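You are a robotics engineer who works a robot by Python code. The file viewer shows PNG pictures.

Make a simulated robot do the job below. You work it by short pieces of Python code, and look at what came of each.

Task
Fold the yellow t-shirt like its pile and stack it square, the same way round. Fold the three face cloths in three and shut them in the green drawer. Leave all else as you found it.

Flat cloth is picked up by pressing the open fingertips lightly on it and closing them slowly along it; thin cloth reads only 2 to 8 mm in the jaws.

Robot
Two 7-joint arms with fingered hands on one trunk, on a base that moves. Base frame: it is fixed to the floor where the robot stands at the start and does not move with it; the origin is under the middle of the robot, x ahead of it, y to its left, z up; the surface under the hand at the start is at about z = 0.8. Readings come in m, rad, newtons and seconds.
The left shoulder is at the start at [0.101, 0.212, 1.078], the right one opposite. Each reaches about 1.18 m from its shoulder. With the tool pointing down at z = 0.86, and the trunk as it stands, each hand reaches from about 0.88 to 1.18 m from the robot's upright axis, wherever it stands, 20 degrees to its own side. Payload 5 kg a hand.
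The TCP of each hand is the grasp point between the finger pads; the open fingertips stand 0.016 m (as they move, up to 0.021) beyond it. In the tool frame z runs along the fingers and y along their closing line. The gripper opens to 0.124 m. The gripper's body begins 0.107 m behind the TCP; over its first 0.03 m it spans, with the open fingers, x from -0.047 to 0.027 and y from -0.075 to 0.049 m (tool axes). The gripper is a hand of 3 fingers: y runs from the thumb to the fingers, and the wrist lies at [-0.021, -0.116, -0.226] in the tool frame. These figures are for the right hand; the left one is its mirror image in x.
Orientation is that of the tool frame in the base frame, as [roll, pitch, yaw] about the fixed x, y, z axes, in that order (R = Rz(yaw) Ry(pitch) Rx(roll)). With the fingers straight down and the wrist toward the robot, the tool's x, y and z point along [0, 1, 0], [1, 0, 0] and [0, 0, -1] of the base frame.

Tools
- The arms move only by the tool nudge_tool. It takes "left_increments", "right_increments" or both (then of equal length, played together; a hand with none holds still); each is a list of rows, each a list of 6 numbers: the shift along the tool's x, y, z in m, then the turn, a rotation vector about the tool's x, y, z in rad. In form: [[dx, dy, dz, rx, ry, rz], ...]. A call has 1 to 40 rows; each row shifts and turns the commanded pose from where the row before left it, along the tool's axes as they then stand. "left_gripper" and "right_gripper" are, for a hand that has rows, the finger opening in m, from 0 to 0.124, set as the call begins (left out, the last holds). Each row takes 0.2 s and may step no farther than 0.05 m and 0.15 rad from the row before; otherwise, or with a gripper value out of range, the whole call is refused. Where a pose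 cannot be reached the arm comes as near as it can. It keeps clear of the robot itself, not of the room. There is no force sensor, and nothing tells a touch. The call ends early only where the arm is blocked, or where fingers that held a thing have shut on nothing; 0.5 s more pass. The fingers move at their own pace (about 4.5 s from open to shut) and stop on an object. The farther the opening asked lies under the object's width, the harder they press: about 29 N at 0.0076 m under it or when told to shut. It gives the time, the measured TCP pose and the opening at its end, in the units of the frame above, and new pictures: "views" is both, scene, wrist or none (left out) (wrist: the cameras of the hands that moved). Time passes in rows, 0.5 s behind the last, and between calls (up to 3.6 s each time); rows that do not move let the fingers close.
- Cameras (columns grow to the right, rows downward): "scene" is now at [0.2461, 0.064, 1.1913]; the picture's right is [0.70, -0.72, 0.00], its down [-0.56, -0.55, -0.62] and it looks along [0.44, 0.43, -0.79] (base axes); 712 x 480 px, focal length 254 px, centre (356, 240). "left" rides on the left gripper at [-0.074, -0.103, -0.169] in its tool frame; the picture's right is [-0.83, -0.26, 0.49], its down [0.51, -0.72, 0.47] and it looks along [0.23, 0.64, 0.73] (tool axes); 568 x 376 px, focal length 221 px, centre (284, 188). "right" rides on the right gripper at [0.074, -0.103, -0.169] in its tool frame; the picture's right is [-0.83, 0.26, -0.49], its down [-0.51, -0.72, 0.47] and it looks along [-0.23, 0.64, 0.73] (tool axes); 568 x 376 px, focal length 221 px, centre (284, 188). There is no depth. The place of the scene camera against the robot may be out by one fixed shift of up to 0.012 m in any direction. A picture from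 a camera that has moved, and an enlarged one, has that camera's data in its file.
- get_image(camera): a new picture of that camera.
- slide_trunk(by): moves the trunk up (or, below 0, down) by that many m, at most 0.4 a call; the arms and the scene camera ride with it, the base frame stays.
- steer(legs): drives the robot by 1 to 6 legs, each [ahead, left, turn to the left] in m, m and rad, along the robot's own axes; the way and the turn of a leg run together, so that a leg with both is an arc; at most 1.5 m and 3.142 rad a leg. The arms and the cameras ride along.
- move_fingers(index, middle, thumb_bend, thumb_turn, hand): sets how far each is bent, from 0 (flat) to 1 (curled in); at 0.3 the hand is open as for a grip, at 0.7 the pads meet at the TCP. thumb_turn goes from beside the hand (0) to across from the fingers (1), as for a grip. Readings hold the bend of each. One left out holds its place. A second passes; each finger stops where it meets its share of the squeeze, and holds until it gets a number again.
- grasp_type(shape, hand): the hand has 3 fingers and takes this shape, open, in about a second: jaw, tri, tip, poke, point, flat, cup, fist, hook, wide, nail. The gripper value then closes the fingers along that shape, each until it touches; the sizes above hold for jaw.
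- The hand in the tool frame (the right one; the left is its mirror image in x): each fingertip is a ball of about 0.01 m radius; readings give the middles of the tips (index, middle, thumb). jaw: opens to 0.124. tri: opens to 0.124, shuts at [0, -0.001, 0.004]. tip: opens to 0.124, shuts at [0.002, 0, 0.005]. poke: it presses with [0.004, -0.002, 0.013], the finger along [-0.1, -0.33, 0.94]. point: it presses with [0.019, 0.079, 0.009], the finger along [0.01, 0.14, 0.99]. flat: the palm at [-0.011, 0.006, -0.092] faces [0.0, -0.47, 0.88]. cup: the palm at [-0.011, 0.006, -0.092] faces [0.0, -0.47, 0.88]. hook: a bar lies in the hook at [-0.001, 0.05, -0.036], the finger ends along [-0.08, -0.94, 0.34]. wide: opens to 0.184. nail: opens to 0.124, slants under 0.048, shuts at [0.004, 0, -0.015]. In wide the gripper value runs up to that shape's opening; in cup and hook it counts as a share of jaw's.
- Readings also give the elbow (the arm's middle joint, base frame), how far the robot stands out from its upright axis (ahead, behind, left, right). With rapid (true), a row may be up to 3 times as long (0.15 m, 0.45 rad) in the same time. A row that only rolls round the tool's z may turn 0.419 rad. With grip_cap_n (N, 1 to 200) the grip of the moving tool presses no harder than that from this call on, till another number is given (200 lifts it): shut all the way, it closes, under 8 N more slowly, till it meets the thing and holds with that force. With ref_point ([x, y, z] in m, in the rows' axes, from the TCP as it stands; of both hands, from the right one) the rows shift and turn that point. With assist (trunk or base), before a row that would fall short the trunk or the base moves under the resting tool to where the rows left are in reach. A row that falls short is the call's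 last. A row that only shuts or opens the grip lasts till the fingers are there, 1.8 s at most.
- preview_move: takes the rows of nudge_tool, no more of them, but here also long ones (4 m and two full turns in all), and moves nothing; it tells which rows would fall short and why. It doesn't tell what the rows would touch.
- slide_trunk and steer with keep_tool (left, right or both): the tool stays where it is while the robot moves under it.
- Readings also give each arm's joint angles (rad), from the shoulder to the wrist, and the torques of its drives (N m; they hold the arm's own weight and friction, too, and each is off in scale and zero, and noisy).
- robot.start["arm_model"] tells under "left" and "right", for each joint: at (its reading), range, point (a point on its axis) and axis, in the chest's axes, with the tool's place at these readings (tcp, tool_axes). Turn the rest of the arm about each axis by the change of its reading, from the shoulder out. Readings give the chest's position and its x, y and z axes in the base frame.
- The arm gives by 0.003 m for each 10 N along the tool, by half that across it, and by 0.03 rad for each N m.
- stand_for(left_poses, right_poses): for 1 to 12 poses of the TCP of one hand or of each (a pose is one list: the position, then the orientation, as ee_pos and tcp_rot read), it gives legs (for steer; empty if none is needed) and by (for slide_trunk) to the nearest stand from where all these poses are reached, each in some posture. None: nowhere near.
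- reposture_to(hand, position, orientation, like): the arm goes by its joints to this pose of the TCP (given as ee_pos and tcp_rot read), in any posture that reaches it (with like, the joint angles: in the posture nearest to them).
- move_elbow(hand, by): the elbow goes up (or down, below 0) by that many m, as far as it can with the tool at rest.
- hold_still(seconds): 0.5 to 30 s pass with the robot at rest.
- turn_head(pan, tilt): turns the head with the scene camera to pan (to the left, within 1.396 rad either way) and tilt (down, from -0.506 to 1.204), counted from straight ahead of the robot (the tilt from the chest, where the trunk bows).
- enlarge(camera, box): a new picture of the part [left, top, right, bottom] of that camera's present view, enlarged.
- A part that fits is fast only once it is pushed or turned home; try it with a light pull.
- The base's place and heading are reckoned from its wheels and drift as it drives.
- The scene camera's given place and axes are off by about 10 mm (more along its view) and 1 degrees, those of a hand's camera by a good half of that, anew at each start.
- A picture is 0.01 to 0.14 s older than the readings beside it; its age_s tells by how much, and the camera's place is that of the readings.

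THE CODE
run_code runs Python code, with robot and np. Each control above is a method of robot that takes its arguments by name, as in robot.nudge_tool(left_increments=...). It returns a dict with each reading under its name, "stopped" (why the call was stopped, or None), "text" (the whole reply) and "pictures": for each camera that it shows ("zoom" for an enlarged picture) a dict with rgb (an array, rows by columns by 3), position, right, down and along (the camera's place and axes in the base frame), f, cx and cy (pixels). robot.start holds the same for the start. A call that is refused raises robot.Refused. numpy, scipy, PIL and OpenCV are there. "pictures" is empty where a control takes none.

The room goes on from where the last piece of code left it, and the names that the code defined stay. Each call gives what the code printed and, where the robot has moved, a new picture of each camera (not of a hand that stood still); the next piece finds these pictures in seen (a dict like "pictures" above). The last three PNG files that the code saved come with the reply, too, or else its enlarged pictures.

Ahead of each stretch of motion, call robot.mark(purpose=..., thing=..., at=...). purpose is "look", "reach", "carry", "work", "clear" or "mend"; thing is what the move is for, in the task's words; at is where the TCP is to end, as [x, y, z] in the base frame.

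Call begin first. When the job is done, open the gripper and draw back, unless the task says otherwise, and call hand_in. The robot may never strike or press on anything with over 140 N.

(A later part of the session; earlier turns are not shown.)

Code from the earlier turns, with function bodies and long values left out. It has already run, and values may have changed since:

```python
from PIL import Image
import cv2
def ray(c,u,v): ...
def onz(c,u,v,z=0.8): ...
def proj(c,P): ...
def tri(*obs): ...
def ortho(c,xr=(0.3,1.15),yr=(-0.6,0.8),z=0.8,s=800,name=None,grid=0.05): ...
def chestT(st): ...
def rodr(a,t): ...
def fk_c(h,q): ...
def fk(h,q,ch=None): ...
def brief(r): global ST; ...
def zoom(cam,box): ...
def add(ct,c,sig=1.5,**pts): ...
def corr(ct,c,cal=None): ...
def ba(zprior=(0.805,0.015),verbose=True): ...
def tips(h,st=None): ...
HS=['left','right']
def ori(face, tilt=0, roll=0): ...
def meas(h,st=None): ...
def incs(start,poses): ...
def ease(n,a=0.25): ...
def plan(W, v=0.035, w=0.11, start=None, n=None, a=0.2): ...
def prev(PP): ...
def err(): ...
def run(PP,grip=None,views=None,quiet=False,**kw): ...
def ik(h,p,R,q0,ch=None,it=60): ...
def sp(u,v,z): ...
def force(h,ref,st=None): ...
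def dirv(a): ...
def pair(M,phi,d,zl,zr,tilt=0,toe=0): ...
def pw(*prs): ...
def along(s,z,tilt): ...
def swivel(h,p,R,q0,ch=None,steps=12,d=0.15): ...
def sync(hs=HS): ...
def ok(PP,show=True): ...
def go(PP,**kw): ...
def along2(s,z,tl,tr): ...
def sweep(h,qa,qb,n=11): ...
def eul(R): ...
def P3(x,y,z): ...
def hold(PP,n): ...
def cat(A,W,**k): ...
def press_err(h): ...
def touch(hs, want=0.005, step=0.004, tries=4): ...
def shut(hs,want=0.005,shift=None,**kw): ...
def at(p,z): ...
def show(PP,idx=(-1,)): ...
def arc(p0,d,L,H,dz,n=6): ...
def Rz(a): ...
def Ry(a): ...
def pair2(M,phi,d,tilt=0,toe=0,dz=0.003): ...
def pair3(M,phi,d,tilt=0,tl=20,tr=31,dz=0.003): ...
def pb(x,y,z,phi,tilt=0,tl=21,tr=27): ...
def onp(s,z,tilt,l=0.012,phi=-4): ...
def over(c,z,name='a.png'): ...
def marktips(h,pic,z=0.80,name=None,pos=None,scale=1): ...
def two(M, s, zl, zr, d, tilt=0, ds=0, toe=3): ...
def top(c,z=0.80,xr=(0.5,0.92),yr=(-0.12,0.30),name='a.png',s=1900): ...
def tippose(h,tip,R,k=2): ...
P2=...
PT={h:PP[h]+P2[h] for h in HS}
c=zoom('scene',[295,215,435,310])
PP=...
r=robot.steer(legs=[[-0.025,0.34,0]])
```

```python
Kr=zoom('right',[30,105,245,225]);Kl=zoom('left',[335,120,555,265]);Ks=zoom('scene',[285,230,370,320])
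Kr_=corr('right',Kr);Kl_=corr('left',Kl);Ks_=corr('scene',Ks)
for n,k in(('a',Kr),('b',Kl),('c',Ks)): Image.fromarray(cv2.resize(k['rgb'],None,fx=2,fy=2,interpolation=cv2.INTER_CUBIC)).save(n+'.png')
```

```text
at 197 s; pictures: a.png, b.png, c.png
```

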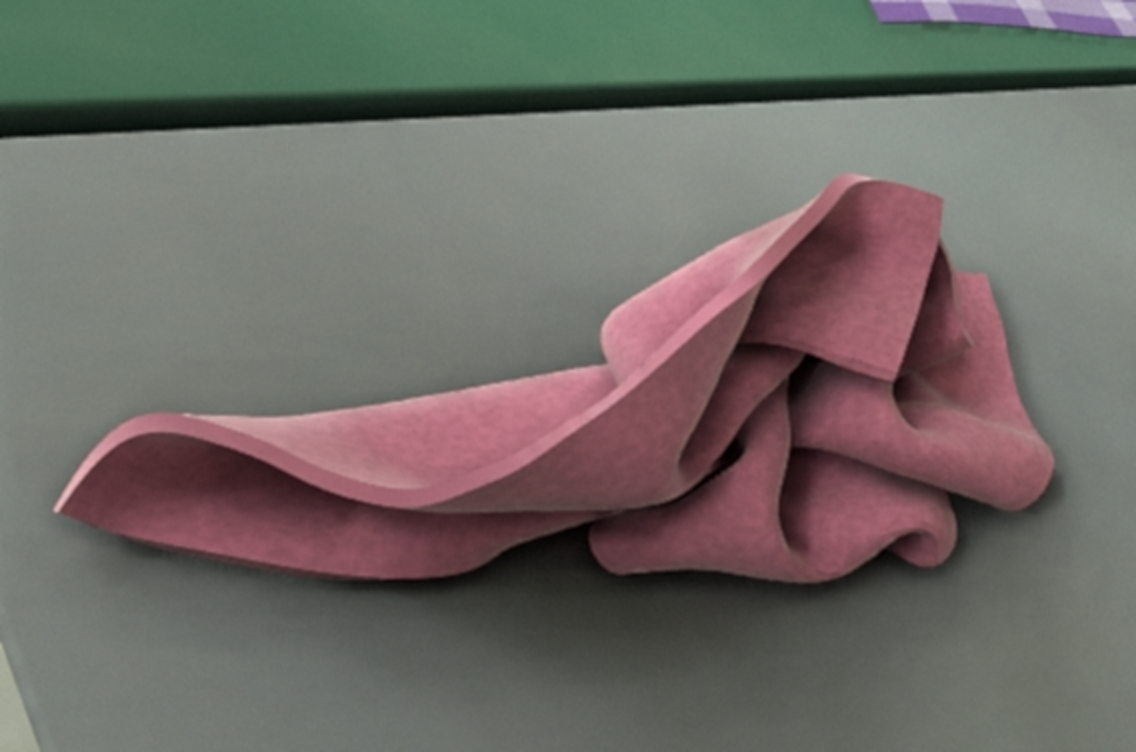

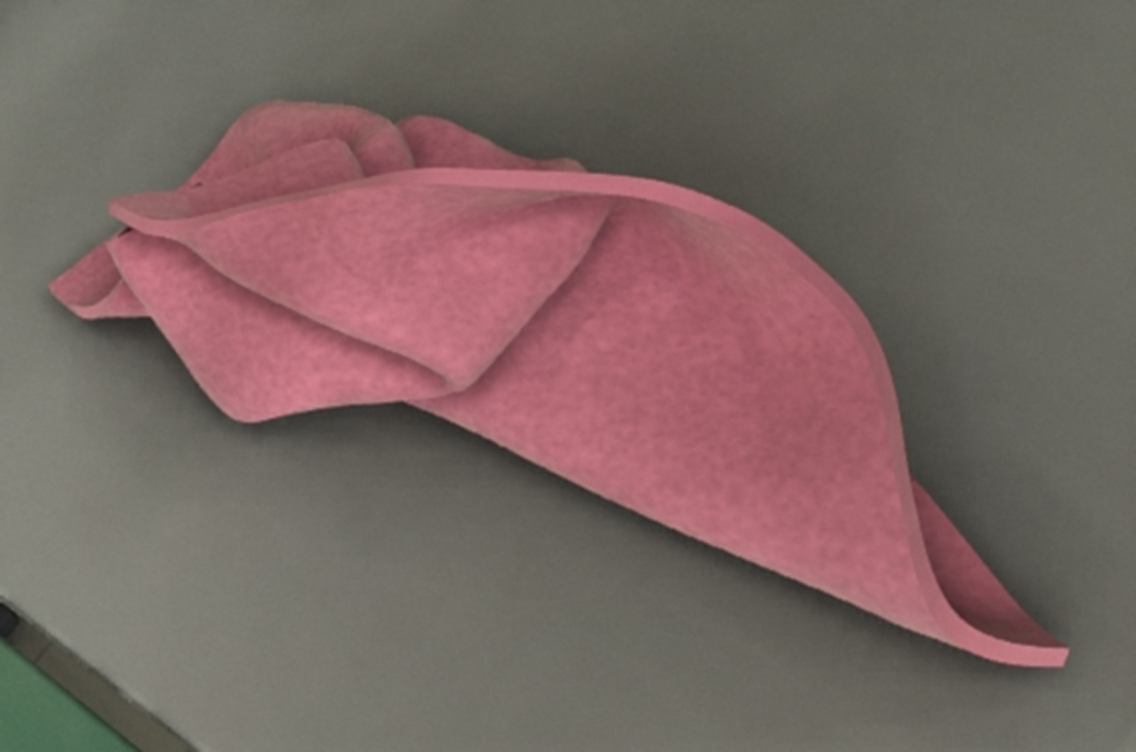

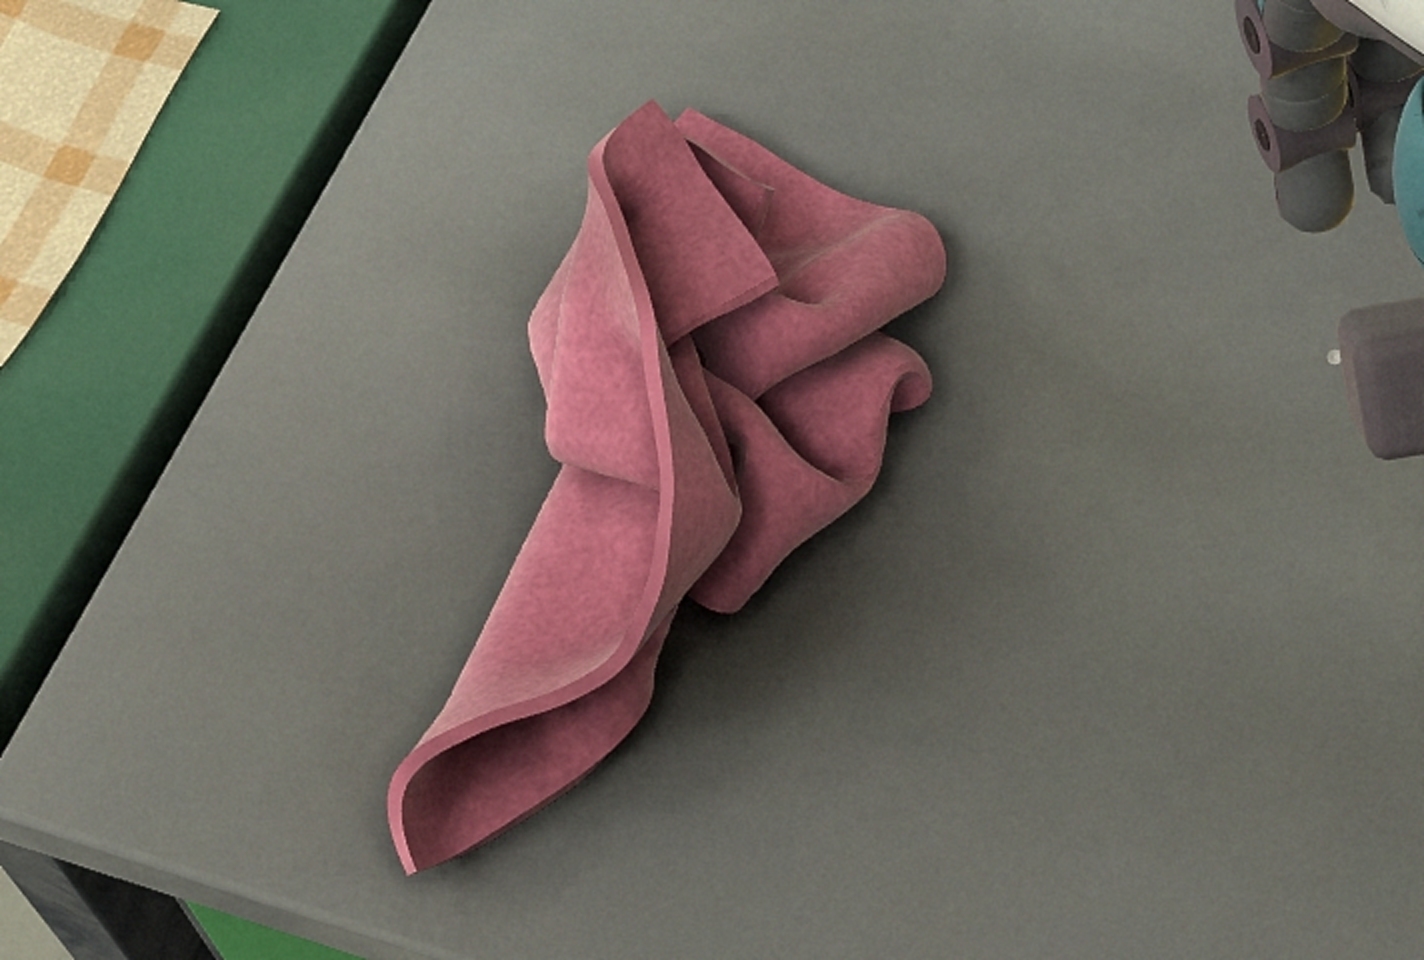

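```python
def t3(r_,l_,s_): 
    o=[(c,p[0]/2,p[1]/2) for c,p in((Kr_,r_),(Kl_,l_),(Ks_,s_)) if p]
    X,e=tri(*o);return X.round(4),e
print('A',t3((56,511),(1066,657),(409,874)))
print('B',t3((942,199),(111,207),(654,101)))
print('Bside',t3((895,378),(340,140),(778,285)))
print('Bbend',t3((850,178),(165,228),(597,160)))
print('Bfold',t3(None,(455,388),(548,448)))
print('far corner2',t3((987,274),(50,287),(690,110)))
def curve3(cA,ptsA,cB,ptsB,cC=None):
    # for each point in A find the crossing with the polyline in B
    out=[]
    for p in ptsA:
        best=None
        for i in range(len(ptsB)-1):
            for t in np.linspace(0,1,40):
                q=np.array(ptsB[i])*(1-t)+np.array(ptsB[i+1])*t
                X,e=tri((cA,p[0]/2,p[1]/2),(cB,q[0]/2,q[1]/2))
                if 0.79<X[2]<0.9 and(best is None or e[0]<best[1]): best=(X,e[0])
        out.append(best);print(p,best[0].round(3),best[1])
    return out
edgeS=[(409,874),(395,815),(410,770),(470,728),(590,688),(635,645),(660,560),(665,470),(650,340),(615,220),(597,160),(654,101)]
edgeR=[(56,511),(95,455),(150,423),(230,437),(340,483),(420,497),(520,458),(620,392),(750,282),(850,178),(942,199)]
_=curve3(Ks_,edgeS,Kr_,edgeR)
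print('lower edge');_=curve3(Ks_,[(409,874),(500,828),(590,770),(645,712)],Kr_,[(56,511),(150,548),(300,575),(440,578),(500,552)])
```

```text
A (array([0.4645, 0.5597, 0.801 ]), [0.002, 0.0032, 0.0047])
B (array([0.6839, 0.5528, 0.8555]), [0.0016, 0.0007, 0.0022])
Bside (array([0.639 , 0.5034, 0.8424]), [0.0018, 0.0026, 0.0037])
Bbend (array([0.6549, 0.5604, 0.8651]), [0.0016, 0.0033, 0.0027])
Bfold (array([0.5815, 0.5585, 0.8266]), [0.0021, 0.0021])
far corner2 (array([0.726 , 0.5586, 0.7949]), [0.0023, 0.001, 0.0031])
(409, 874) [0.532 0.559 0.794] 0.0654
(395, 815) [0.479 0.575 0.795] 0.0
(410, 770) [0.489 0.573 0.801] 0.0
(470, 728) [0.498 0.556 0.817] 0.0005
(590, 688) [0.507 0.523 0.838] 0.0005
(635, 645) [0.523 0.516 0.833] 0.0001
(660, 560) [0.545 0.514 0.841] 0.0001
(665, 470) [0.567 0.519 0.849] 0.0002
(650, 340) [0.602 0.532 0.857] 0.0001
(615, 220) [0.639 0.554 0.855] 0.0002
(597, 160) [0.659 0.565 0.856] 0.0001
(654, 101) [0.687 0.557 0.849] 0.0001
lower edge
Traceback (most recent call last):
  File "code86", line 26, in <module>
    print('lower edge');_=curve3(Ks_,[(409,874),(500,828),(590,770),(645,712)],Kr_,[(56,511),(150,548),(300,575),(440,578),(500,552)])
                          ~~~~~~^^^^^^^^^^^^^^^^^^^^^^^^^^^^^^^^^^^^^^^^^^^^^^^^^^^^^^^^^^^^^^^^^^^^^^^^^^^^^^^^^^^^^^^^^^^^^^^^^^^^^^
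  File "code86", line 21, in curve3
    out.append(best);print(p,best[0].round(3),best[1])
                             ~~~~^^^
TypeError: 'NoneType' object is not subscriptable
at 197 s; pictures: none, as the robot has not moved
```

```python
def ony(c,u,v,y): 
    p,d=ray(c,u,v);return p+d*(y-p[1])/d[1]
print(ony(Kr_,75,211,0.572),ony(Kr_,47,227,0.570),onz(Ks_,205,385,0.82),onz(Ks_,197,407,0.81),onz(Ks_,250,414,0.80),onz(Ks_,295,385,0.80))
print('table corner',onz(Ks_,0,410,0.795),onz(Ks_,225,475,0.795))
aL=P3(0.480,0.563,0);RL=ori(-86,0)
PP=plan({'left':[(P3(0.51,0.60,0.92),ori(-70,0)),(at(aL,0.86),RL),(at(aL,0.825),RL)]},v=0.03,w=0.13)
PP=cat(PP,{'left':[(at(aL,0.8125),RL)]},n=3)
robot.mark(purpose="reach",thing="pink face cloth",at=at(aL,0.813).tolist())
ok(PP);show(PP)
r=go(PP,grip={'left':0.04})
a=zoom('right',[20,130,170,230]);b=zoom('left',[200,150,400,320]);c=zoom('scene',[275,260,350,330])
```

```text
[0.48735946 0.572      0.80525064] [0.47577863 0.57       0.80071312] [0.48241051 0.56702747 0.82      ] [0.47358629 0.57023513 0.81      ] [0.47912653 0.54433876 0.8       ] [0.49972293 0.52559479 0.8       ]
table corner [0.45589529 0.6783994  0.795     ] [0.44640966 0.54809532 0.795     ]
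['every row is in reach']
left 14 [ 1.22  1.25 -1.69  2.1   1.57 -0.6  -0.87] 0.0 elb [0.26 0.99 1.25] wr [0.49 0.68 1.04]
t 199.8 stopped None
left [0.4796, 0.5623, 0.8154] [3.135, -0.003, 0.071] w 0.0372 q [1.203, 1.25, -1.67, 2.11, 1.569, -0.602, -0.871] elb [0.2548, 0.9921, 1.248]
right [0.595, 0.3374, 0.9746] [3.088, -0.002, 2.096] w 0.0357 q [1.599, 0.763, -1.78, 2.297, 0.56, -1.119, 1.264] elb [0.4649, -0.1799, 1.274]
chest [0.0832, 0.3367, 1.3588] [0.9748, -0.0001, -0.2229] base [0.0796, 0.3342, 0.001] trunk [-0.537, 0.026]
left err mm [-0.4 -0.7  2.9] deg [-0.4 -0.2  0.1] tq [27.16, 22.87, 5.67, 5.99, 0.64, 0.6, -0.36] tips [[-0.0084, 0.0285, 0.0045], [0.0147, 0.0287, 0.0041], [0.0005, -0.0299, 0.0035]]
right err mm [-0.5  0.3 -0.3] deg [0. 0. 0.] tq [33.85, 0.51, 14.12, 5.01, -1.0, 0.58, 0.0] tips [[0.008, 0.0273, 0.0051], [-0.0145, 0.0276, 0.0044], [0.0, -0.0288, 0.0045]]
at 200 s; pictures: scene, left, 307_zoom.png, 308_zoom.png, 309_zoom.png
```

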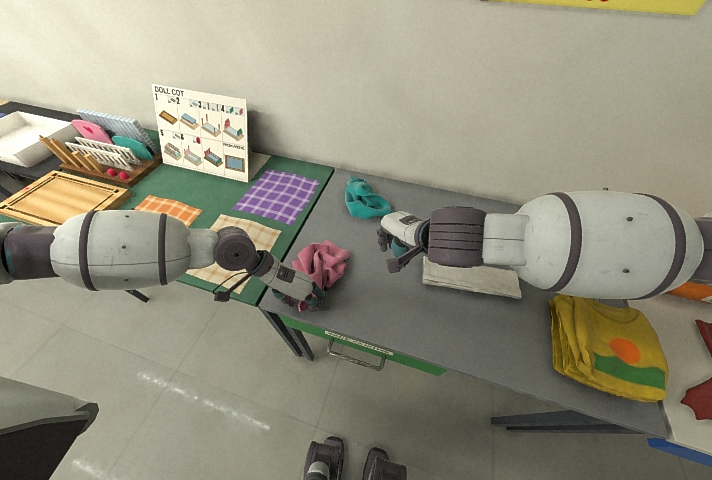

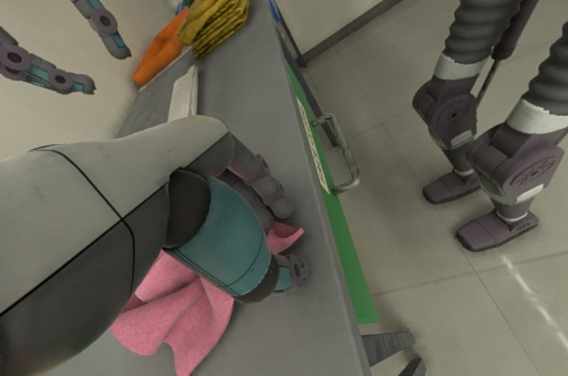

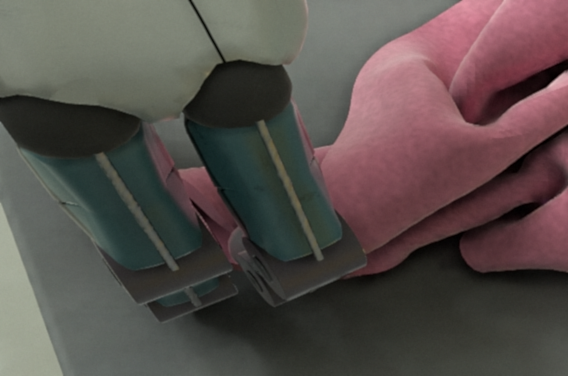

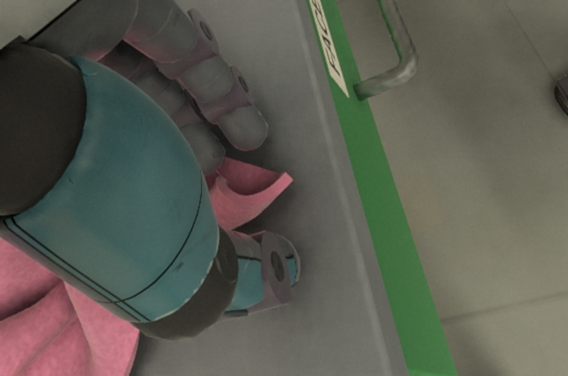

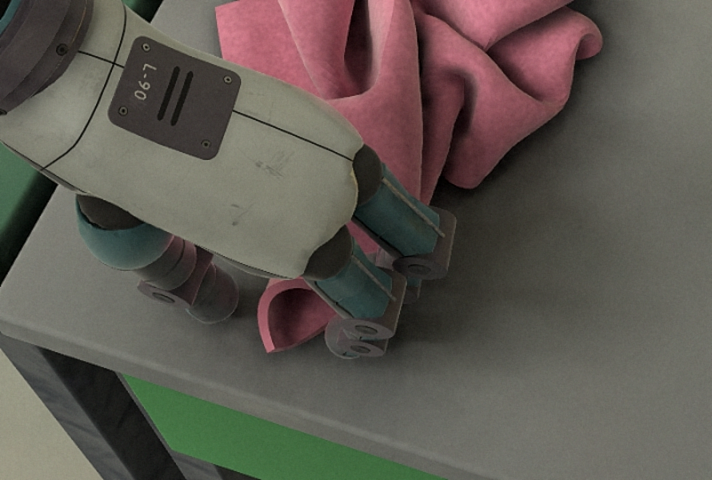

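```python
r=shut(['left'],want=0.002)
a=zoom('right',[20,90,245,230]);b=zoom('left',[90,150,400,376]);c=zoom('scene',[270,225,370,325])
```

```text
t 204.6 stopped None
left [0.4796, 0.5627, 0.8157] [3.138, -0.002, 0.072] w 0.0 q [1.204, 1.25, -1.67, 2.112, 1.562, -0.604, -0.866] elb [0.2548, 0.9921, 1.248]
right [0.5952, 0.3376, 0.9746] [3.088, -0.002, 2.096] w 0.0357 q [1.599, 0.763, -1.78, 2.299, 0.56, -1.119, 1.264] elb [0.4649, -0.1799, 1.274]
chest [0.0836, 0.3369, 1.3586] [0.9747, -0.0001, -0.2235] base [0.0796, 0.3342, 0.001] trunk [-0.537, 0.026]
left err mm [-0.4 -0.3  2.3] deg [-0.2 -0.1  0.1] tq [28.78, 21.49, 6.07, 6.7, 0.79, 0.8, -0.35] tips [[-0.0088, 0.0053, 0.0058], [0.0162, 0.004, 0.0036], [-0.0015, -0.0111, 0.005]]
right err mm [-0.3  0.5 -0.3] deg [0. 0. 0.] tq [35.03, 1.35, 15.63, 5.54, -0.88, 0.52, 0.08] tips [[0.008, 0.0273, 0.0051], [-0.0145, 0.0276, 0.0044], [0.0, -0.0288, 0.0045]]
at 205 s; pictures: scene, left, 312_zoom.png, 313_zoom.png, 314_zoom.png
```

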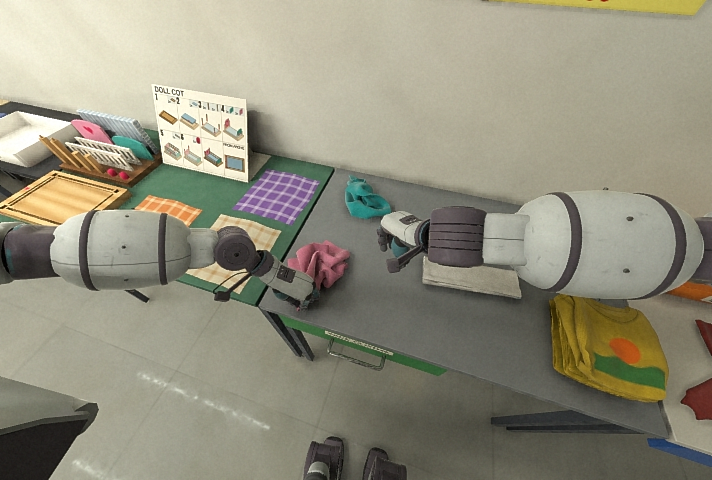

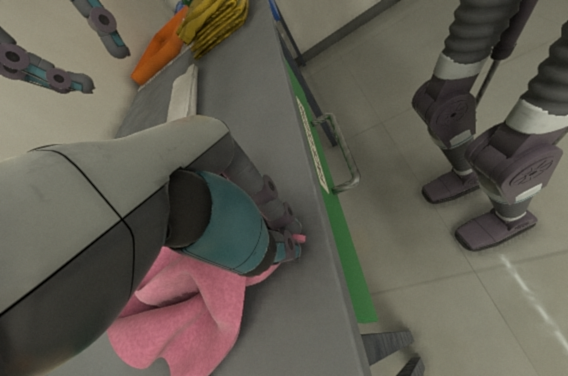

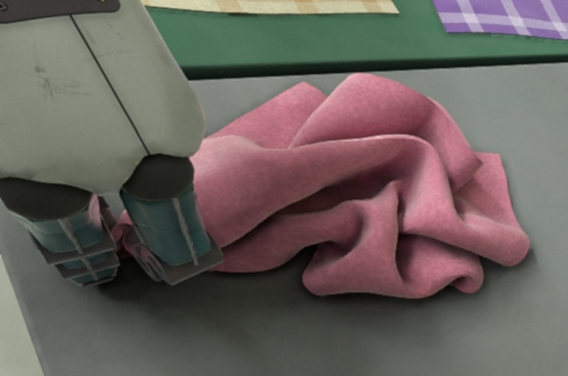

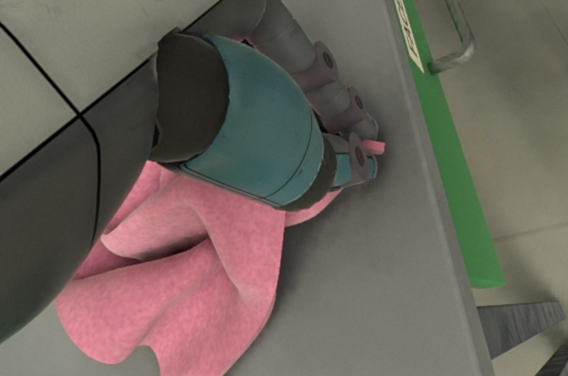

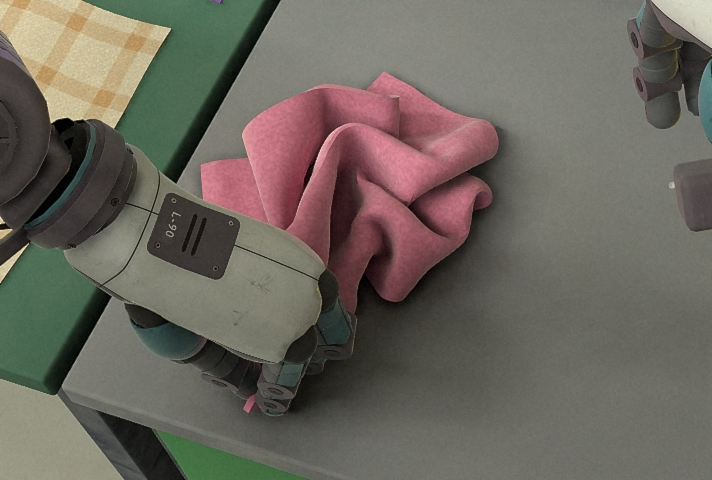

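```python
robot.mark(purpose="work",thing="pink face cloth",at=[0.70,0.54,1.22])
PP=plan({'left':[(P3(0.49,0.562,0.87),ori(-86,0)),(P3(0.60,0.555,1.06),ori(-80,0)),(P3(0.70,0.54,1.22),ori(-72,0))]},v=0.032)
r=go(PP)
c=zoom('scene',[240,40,420,270]);b=zoom('left',[180,150,460,376])
```

```text
t 209.6 stopped None
left [0.6997, 0.5402, 1.2212] [3.14, 0.0, 0.31] w 0.0 q [1.778, 1.066, -1.349, 1.888, 1.906, -1.183, -0.461] elb [0.3649, 0.951, 1.357]
right [0.5953, 0.3377, 0.9745] [3.088, -0.002, 2.096] w 0.0357 q [1.599, 0.763, -1.78, 2.299, 0.56, -1.119, 1.264] elb [0.4649, -0.1799, 1.274]
chest [0.0838, 0.3372, 1.3587] [0.9746, -0.0002, -0.2239] base [0.0796, 0.3342, 0.001] trunk [-0.537, 0.026]
left err mm [-0.3  0.2  1.2] deg [-0.1 -0.  -0.2] tq [48.18, 1.55, 11.12, -3.27, 0.99, 1.38, -0.31] tips [[-0.0088, 0.0053, 0.0058], [0.0162, 0.004, 0.0036], [-0.0001, -0.0109, 0.0051]]
right err mm [-0.2  0.6 -0.4] deg [0. 0. 0.] tq [34.3, 2.37, 16.24, 5.63, -0.76, 0.26, 0.18] tips [[0.008, 0.0273, 0.0051], [-0.0145, 0.0276, 0.0044], [0.0, -0.0288, 0.0045]]
at 210 s; pictures: scene, left, 318_zoom.png, 319_zoom.png
```

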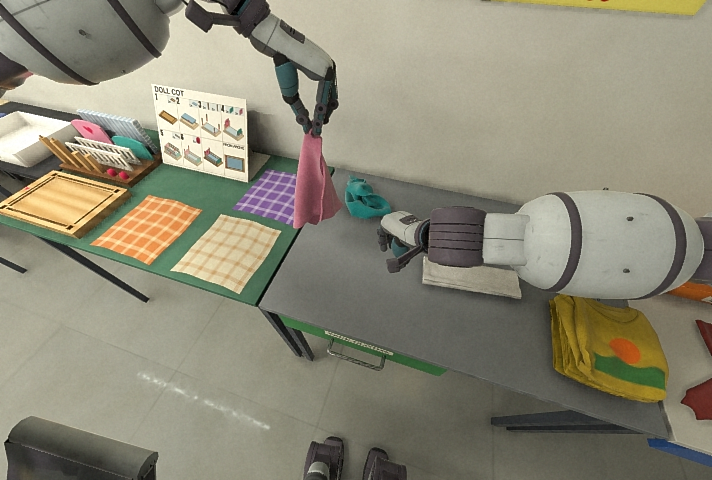

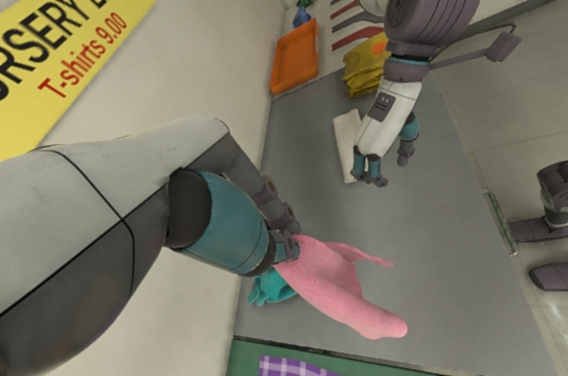

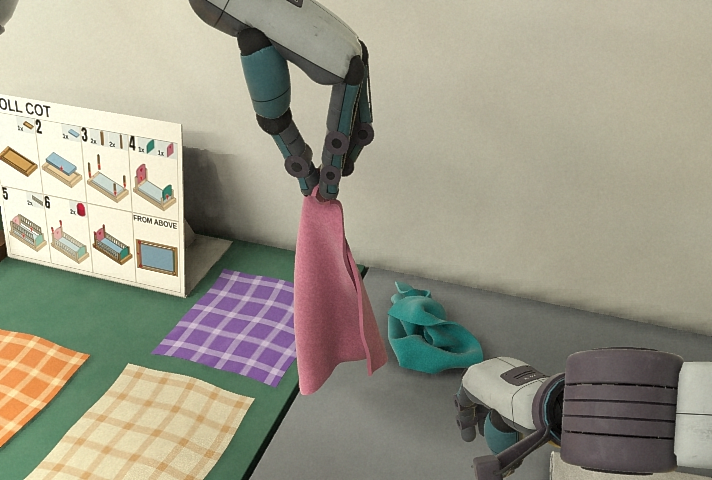

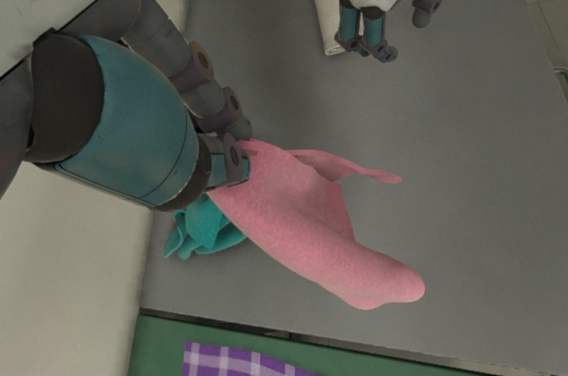

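```python
Hs=zoom('scene',[270,120,370,240]);Hl=zoom('left',[270,215,430,350]);Hr=robot.get_image(camera='right')['pictures']['right']
for n,k in(('a',Hs),('b',Hl),('c',Hr)): Image.fromarray(cv2.resize(k['rgb'],None,fx=2,fy=2,interpolation=cv2.INTER_CUBIC)).save(n+'.png')
Hs_=corr('scene',Hs);Hl_=corr('left',Hl);Hr_=corr('right',Hr)
```

```text
at 214 s; pictures: a.png, b.png, c.png
```

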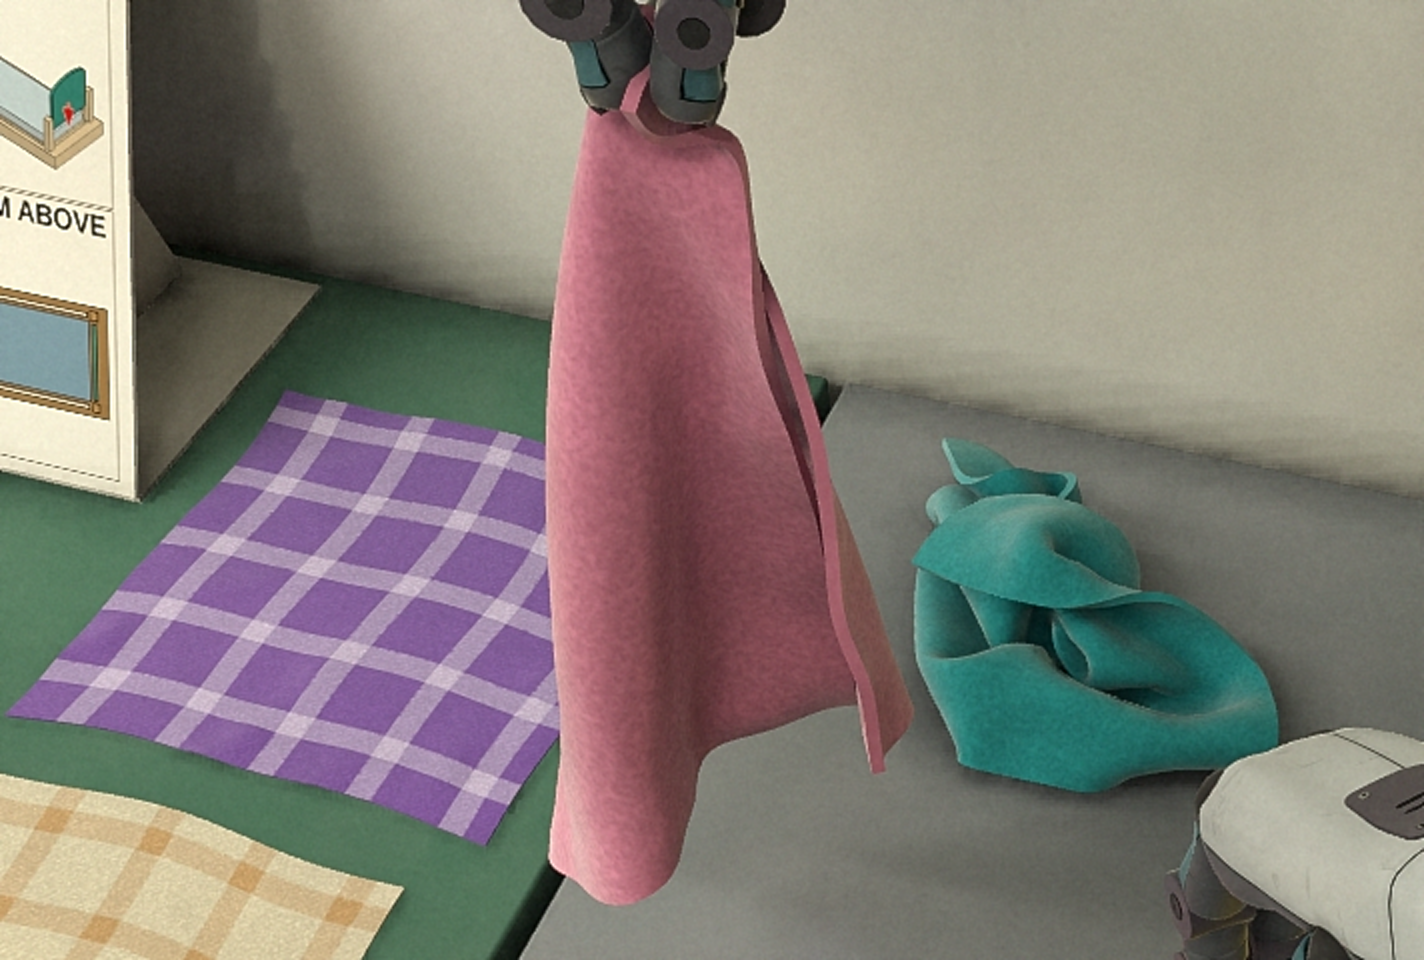

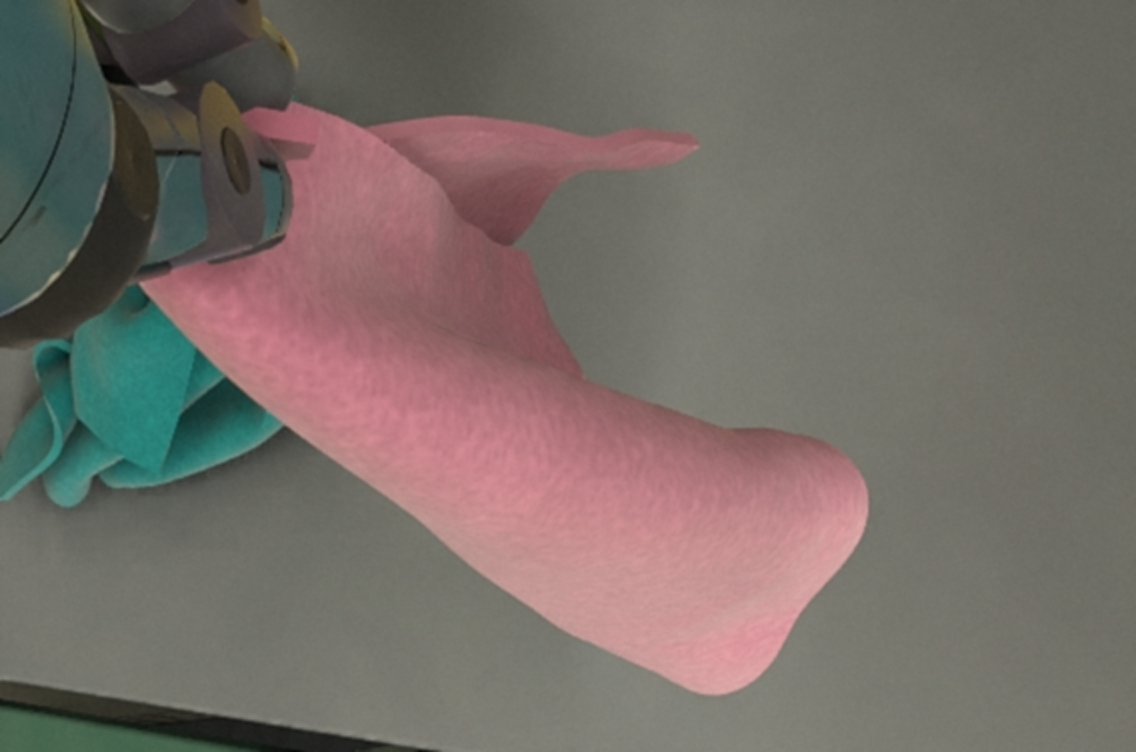

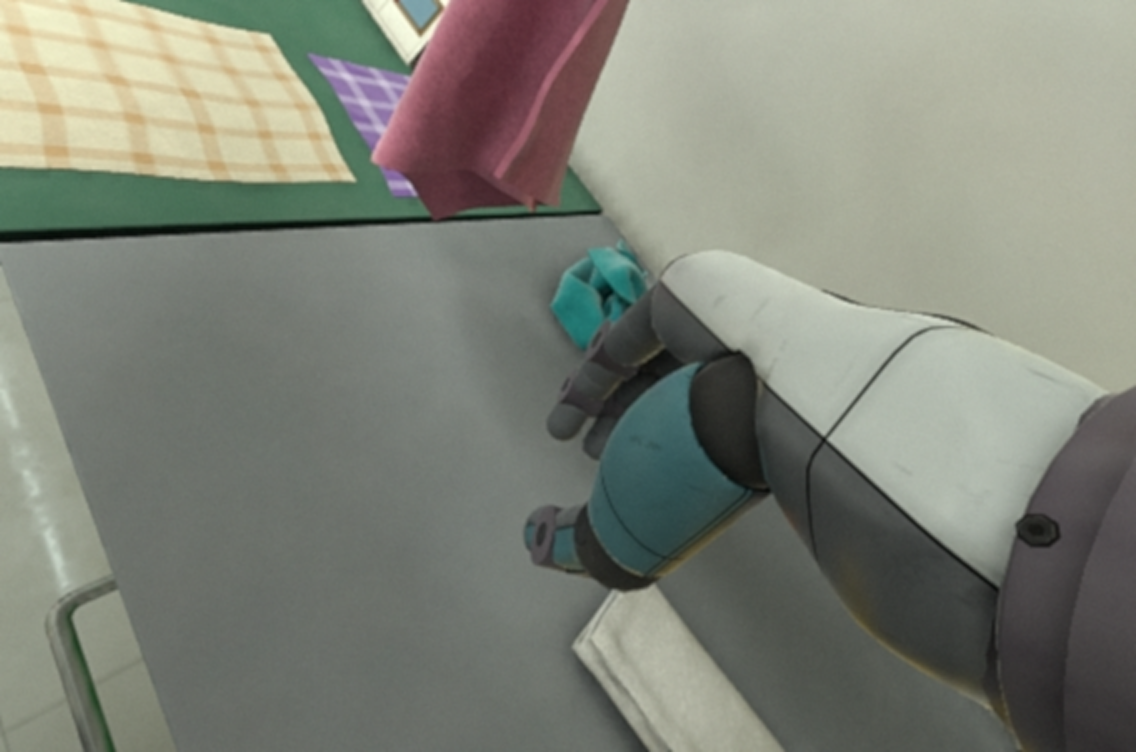

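```python
Kr_,Kl_,Ks_=Hr_,Hl_,Hs_
print('B',t3((498,177),(698,143),(880,772)))
print('Bflap',t3((558,204),None,(914,716)),t3((558,204),(512,246),(914,716)))
print('edge mid',t3((551,82),(590,137),(848,645)),t3((551,82),None,(848,645)))
print('edge up',t3((600,5),None,(826,520)))
print('D?',t3(None,(526,252),(857,706)))
print('C?',t3((437,220),None,(700,770)),'bulge',t3((372,158),(865,490),(625,903)))
Hr2=zoom('right',[175,0,325,115]);Image.fromarray(cv2.resize(Hr2['rgb'],None,fx=2,fy=2,interpolation=cv2.INTER_CUBIC)).save('a.png')
```

```text
B (array([0.6499, 0.4837, 1.0104]), [0.0046, 0.0009, 0.0051])
Bflap (array([0.7006, 0.4787, 0.9913]), [0.0023, 0.0023]) (array([0.7208, 0.4902, 0.9726]), [0.0065, 0.0062, 0.0062])
edge mid (array([0.6677, 0.4941, 1.0553]), [0.004, 0.0034, 0.0039]) (array([0.6564, 0.4892, 1.0618]), [0.001, 0.001])
edge up (array([0.675 , 0.4982, 1.0936]), [0.0004, 0.0004])
D? (array([0.7112, 0.5023, 0.9799]), [0.0017, 0.0017])
C? (array([0.7417, 0.5878, 0.8708]), [0.0159, 0.0159]) bulge (array([0.633 , 0.5691, 0.9489]), [0.0013, 0.0007, 0.0017])
at 218 s; pictures: a.png
```

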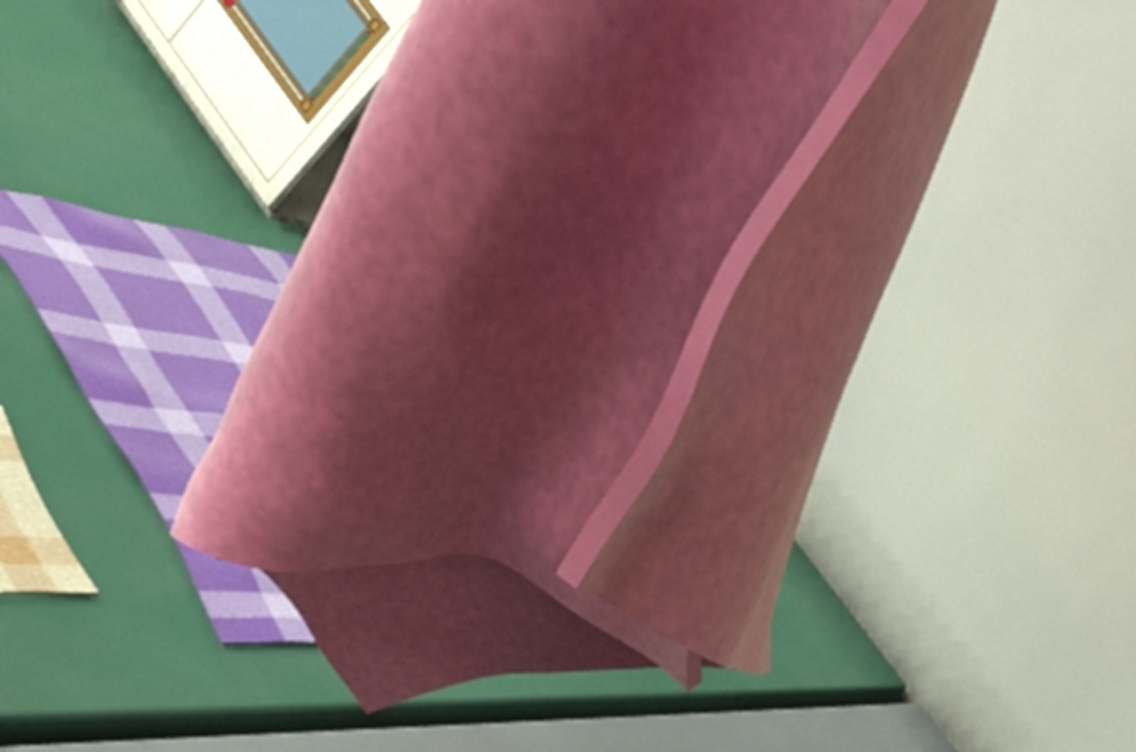

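```python
robot.mark(purpose="reach",thing="pink face cloth",at=[0.745,0.49,1.03])
PP=plan({'left':[(P3(0.70,0.545,1.22),ori(-32,0)),(P3(0.70,0.55,1.22),ori(6,0))],'right':[(P3(0.67,0.365,1.0),ori(10,2,42)),(P3(0.732,0.415,1.03),ori(-10,0,86))]},v=0.03,w=0.11)
ok(PP);show(PP)
r=go(PP,grip={'right':0.045})
Hs=zoom('scene',[270,120,400,240]);Hl=robot.get_image(camera='left')['pictures']['left'];Hr=robot.get_image(camera='right')['pictures']['right']
def three(Hs,Hl,Hr):
    global Kr_,Kl_,Ks_
    for n,k in(('a',Hs),('b',Hl),('c',Hr)): Image.fromarray(cv2.resize(k['rgb'],None,fx=2,fy=2,interpolation=cv2.INTER_CUBIC)).save(n+'.png')
    Ks_=corr('scene',Hs);Kl_=corr('left',Hl);Kr_=corr('right',Hr)
three(Hs,Hl,Hr)
```

```text
['every row is in reach']
left 18 [ 1.91  1.04 -1.48  2.19  1.11 -1.48  1.25] 0.0 elb [0.37 0.94 1.39] wr [0.58 0.56 1.45]
right 18 [ 0.63  0.59 -0.85  1.93  0.05 -0.26  2.18] 0.0001 elb [ 0.29 -0.12  0.99] wr [0.58 0.21 1.02]
t 223.1 stopped None
left [0.6995, 0.5508, 1.2205] [3.142, -0.002, 1.672] w 0.0 q [1.892, 1.045, -1.466, 2.185, 1.11, -1.487, 1.239] elb [0.3718, 0.9451, 1.385]
right [0.7322, 0.4157, 1.03] [3.114, -1.501, 1.421] w 0.0437 q [0.618, 0.583, -0.833, 1.923, 0.084, -0.258, 2.126] elb [0.2849, -0.1158, 0.9821]
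chest [0.0832, 0.3372, 1.3593] [0.9753, -0.0001, -0.221] base [0.0796, 0.3342, 0.001] trunk [-0.537, 0.026]
left err mm [-0.5  0.8  0.5] deg [ 0.1  0.  -0.2] tq [45.99, -1.69, 9.77, -4.84, -1.58, 0.83, -0.32] tips [[-0.0088, 0.0053, 0.0058], [0.0165, 0.0052, 0.0034], [0.0023, -0.0111, 0.0048]]
right err mm [0.2 0.7 0. ] deg [-0.  -0.1 -0.2] tq [29.26, 6.64, 12.78, 15.13, -0.33, 1.55, -0.05] tips [[0.0081, 0.0321, 0.0039], [-0.0151, 0.0318, 0.0049], [0.0001, -0.0336, 0.0042]]
at 224 s; pictures: scene, right, left, a.png, b.png, c.png
```

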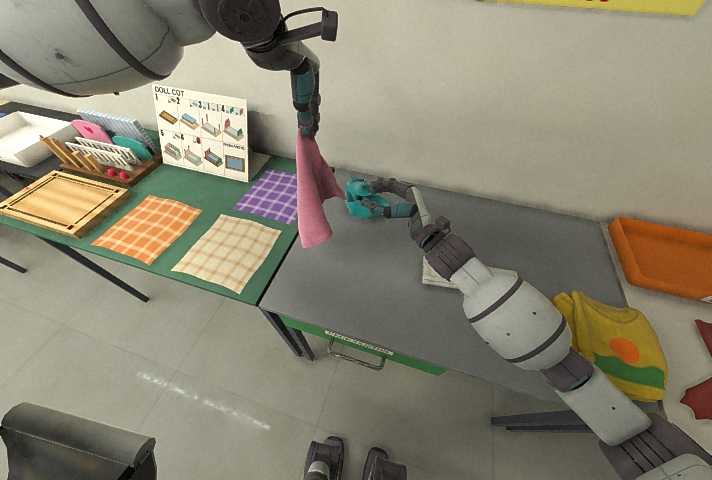

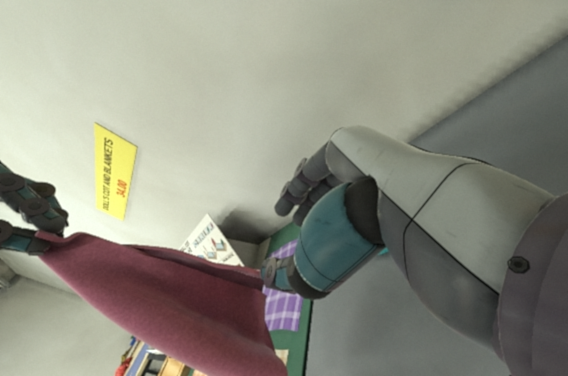

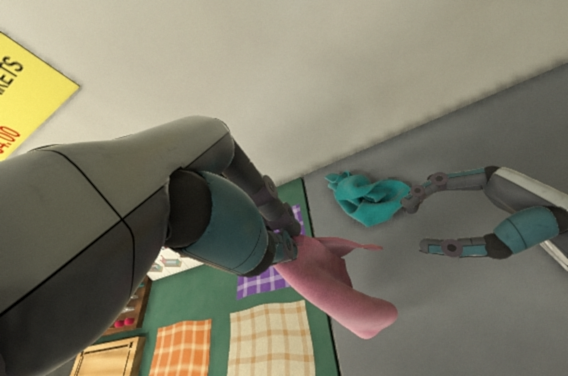

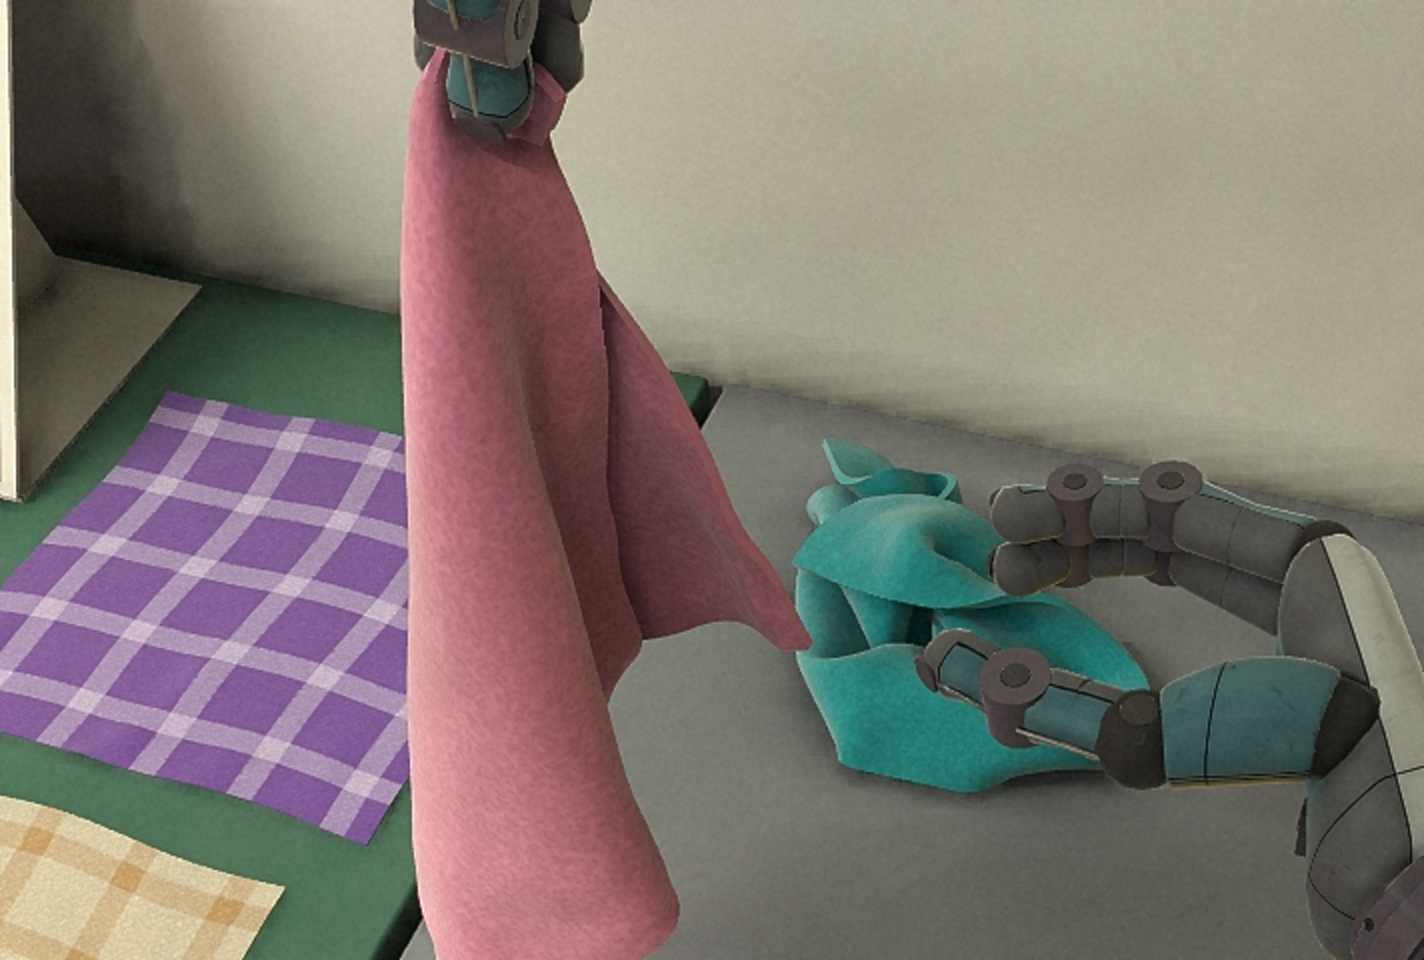

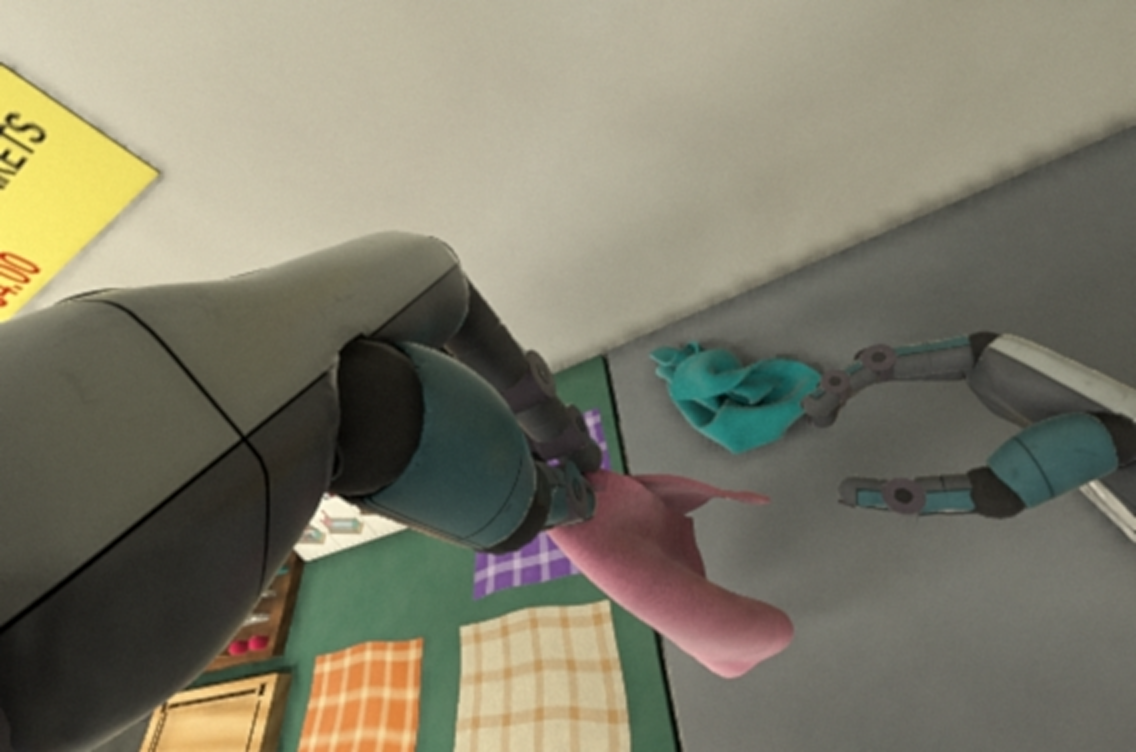

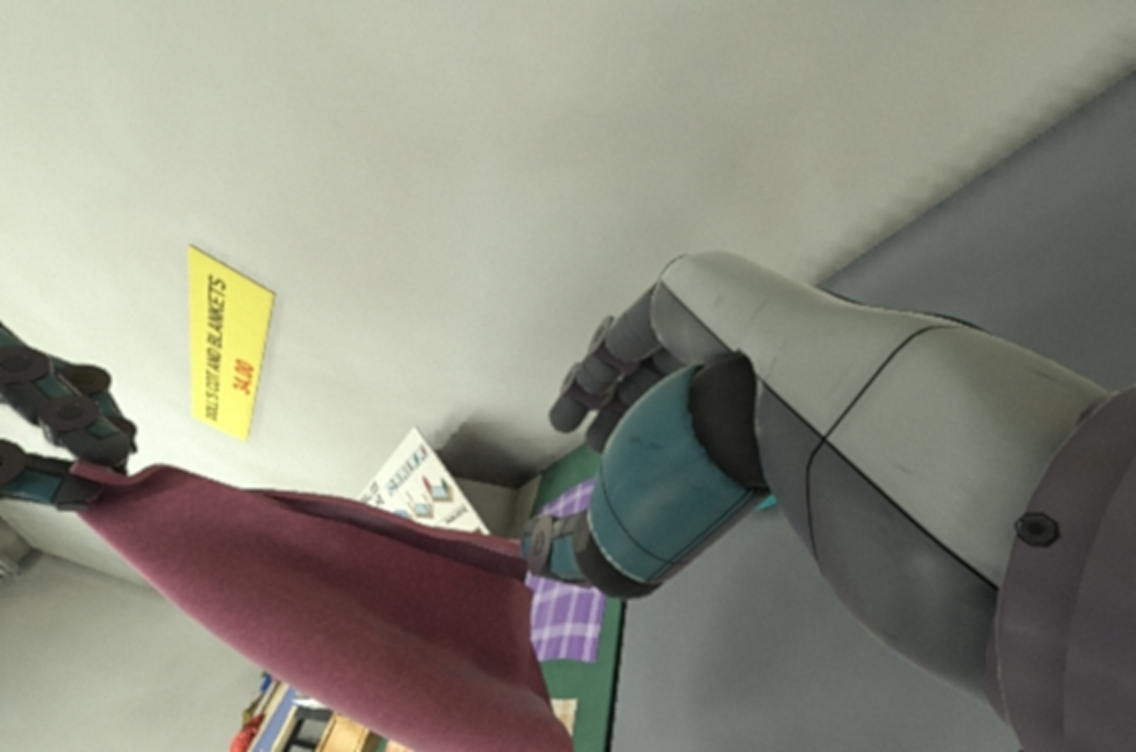

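```python
print('B',t3(None,(769,499),(808,648)))
print('Bup',t3(None,(722,493),(745,545)))
print('flap root',t3(None,(690,516),(641,640)))
print('thumb',t3(None,(853,493),(948,662)),'index',t3(None,(818,405),(1020,512)));print(tips('right'))
```

```text
B (array([0.7294, 0.4823, 0.9932]), [0.0, 0.0])
Bup (array([0.7351, 0.5077, 1.0306]), [0.0032, 0.0032])
flap root (array([0.7464, 0.5512, 0.9674]), [0.0013, 0.0013])
thumb (array([0.7068, 0.4291, 1.0189]), [0.0, 0.0]) index (array([0.773 , 0.4176, 1.0286]), [0.0012, 0.0012])
[[0.76456768 0.41442574 1.03787016]
 [0.76420702 0.41386072 1.01465636]
 [0.69986757 0.42575771 1.02974231]]
at 224 s; pictures: none, as the robot has not moved
```

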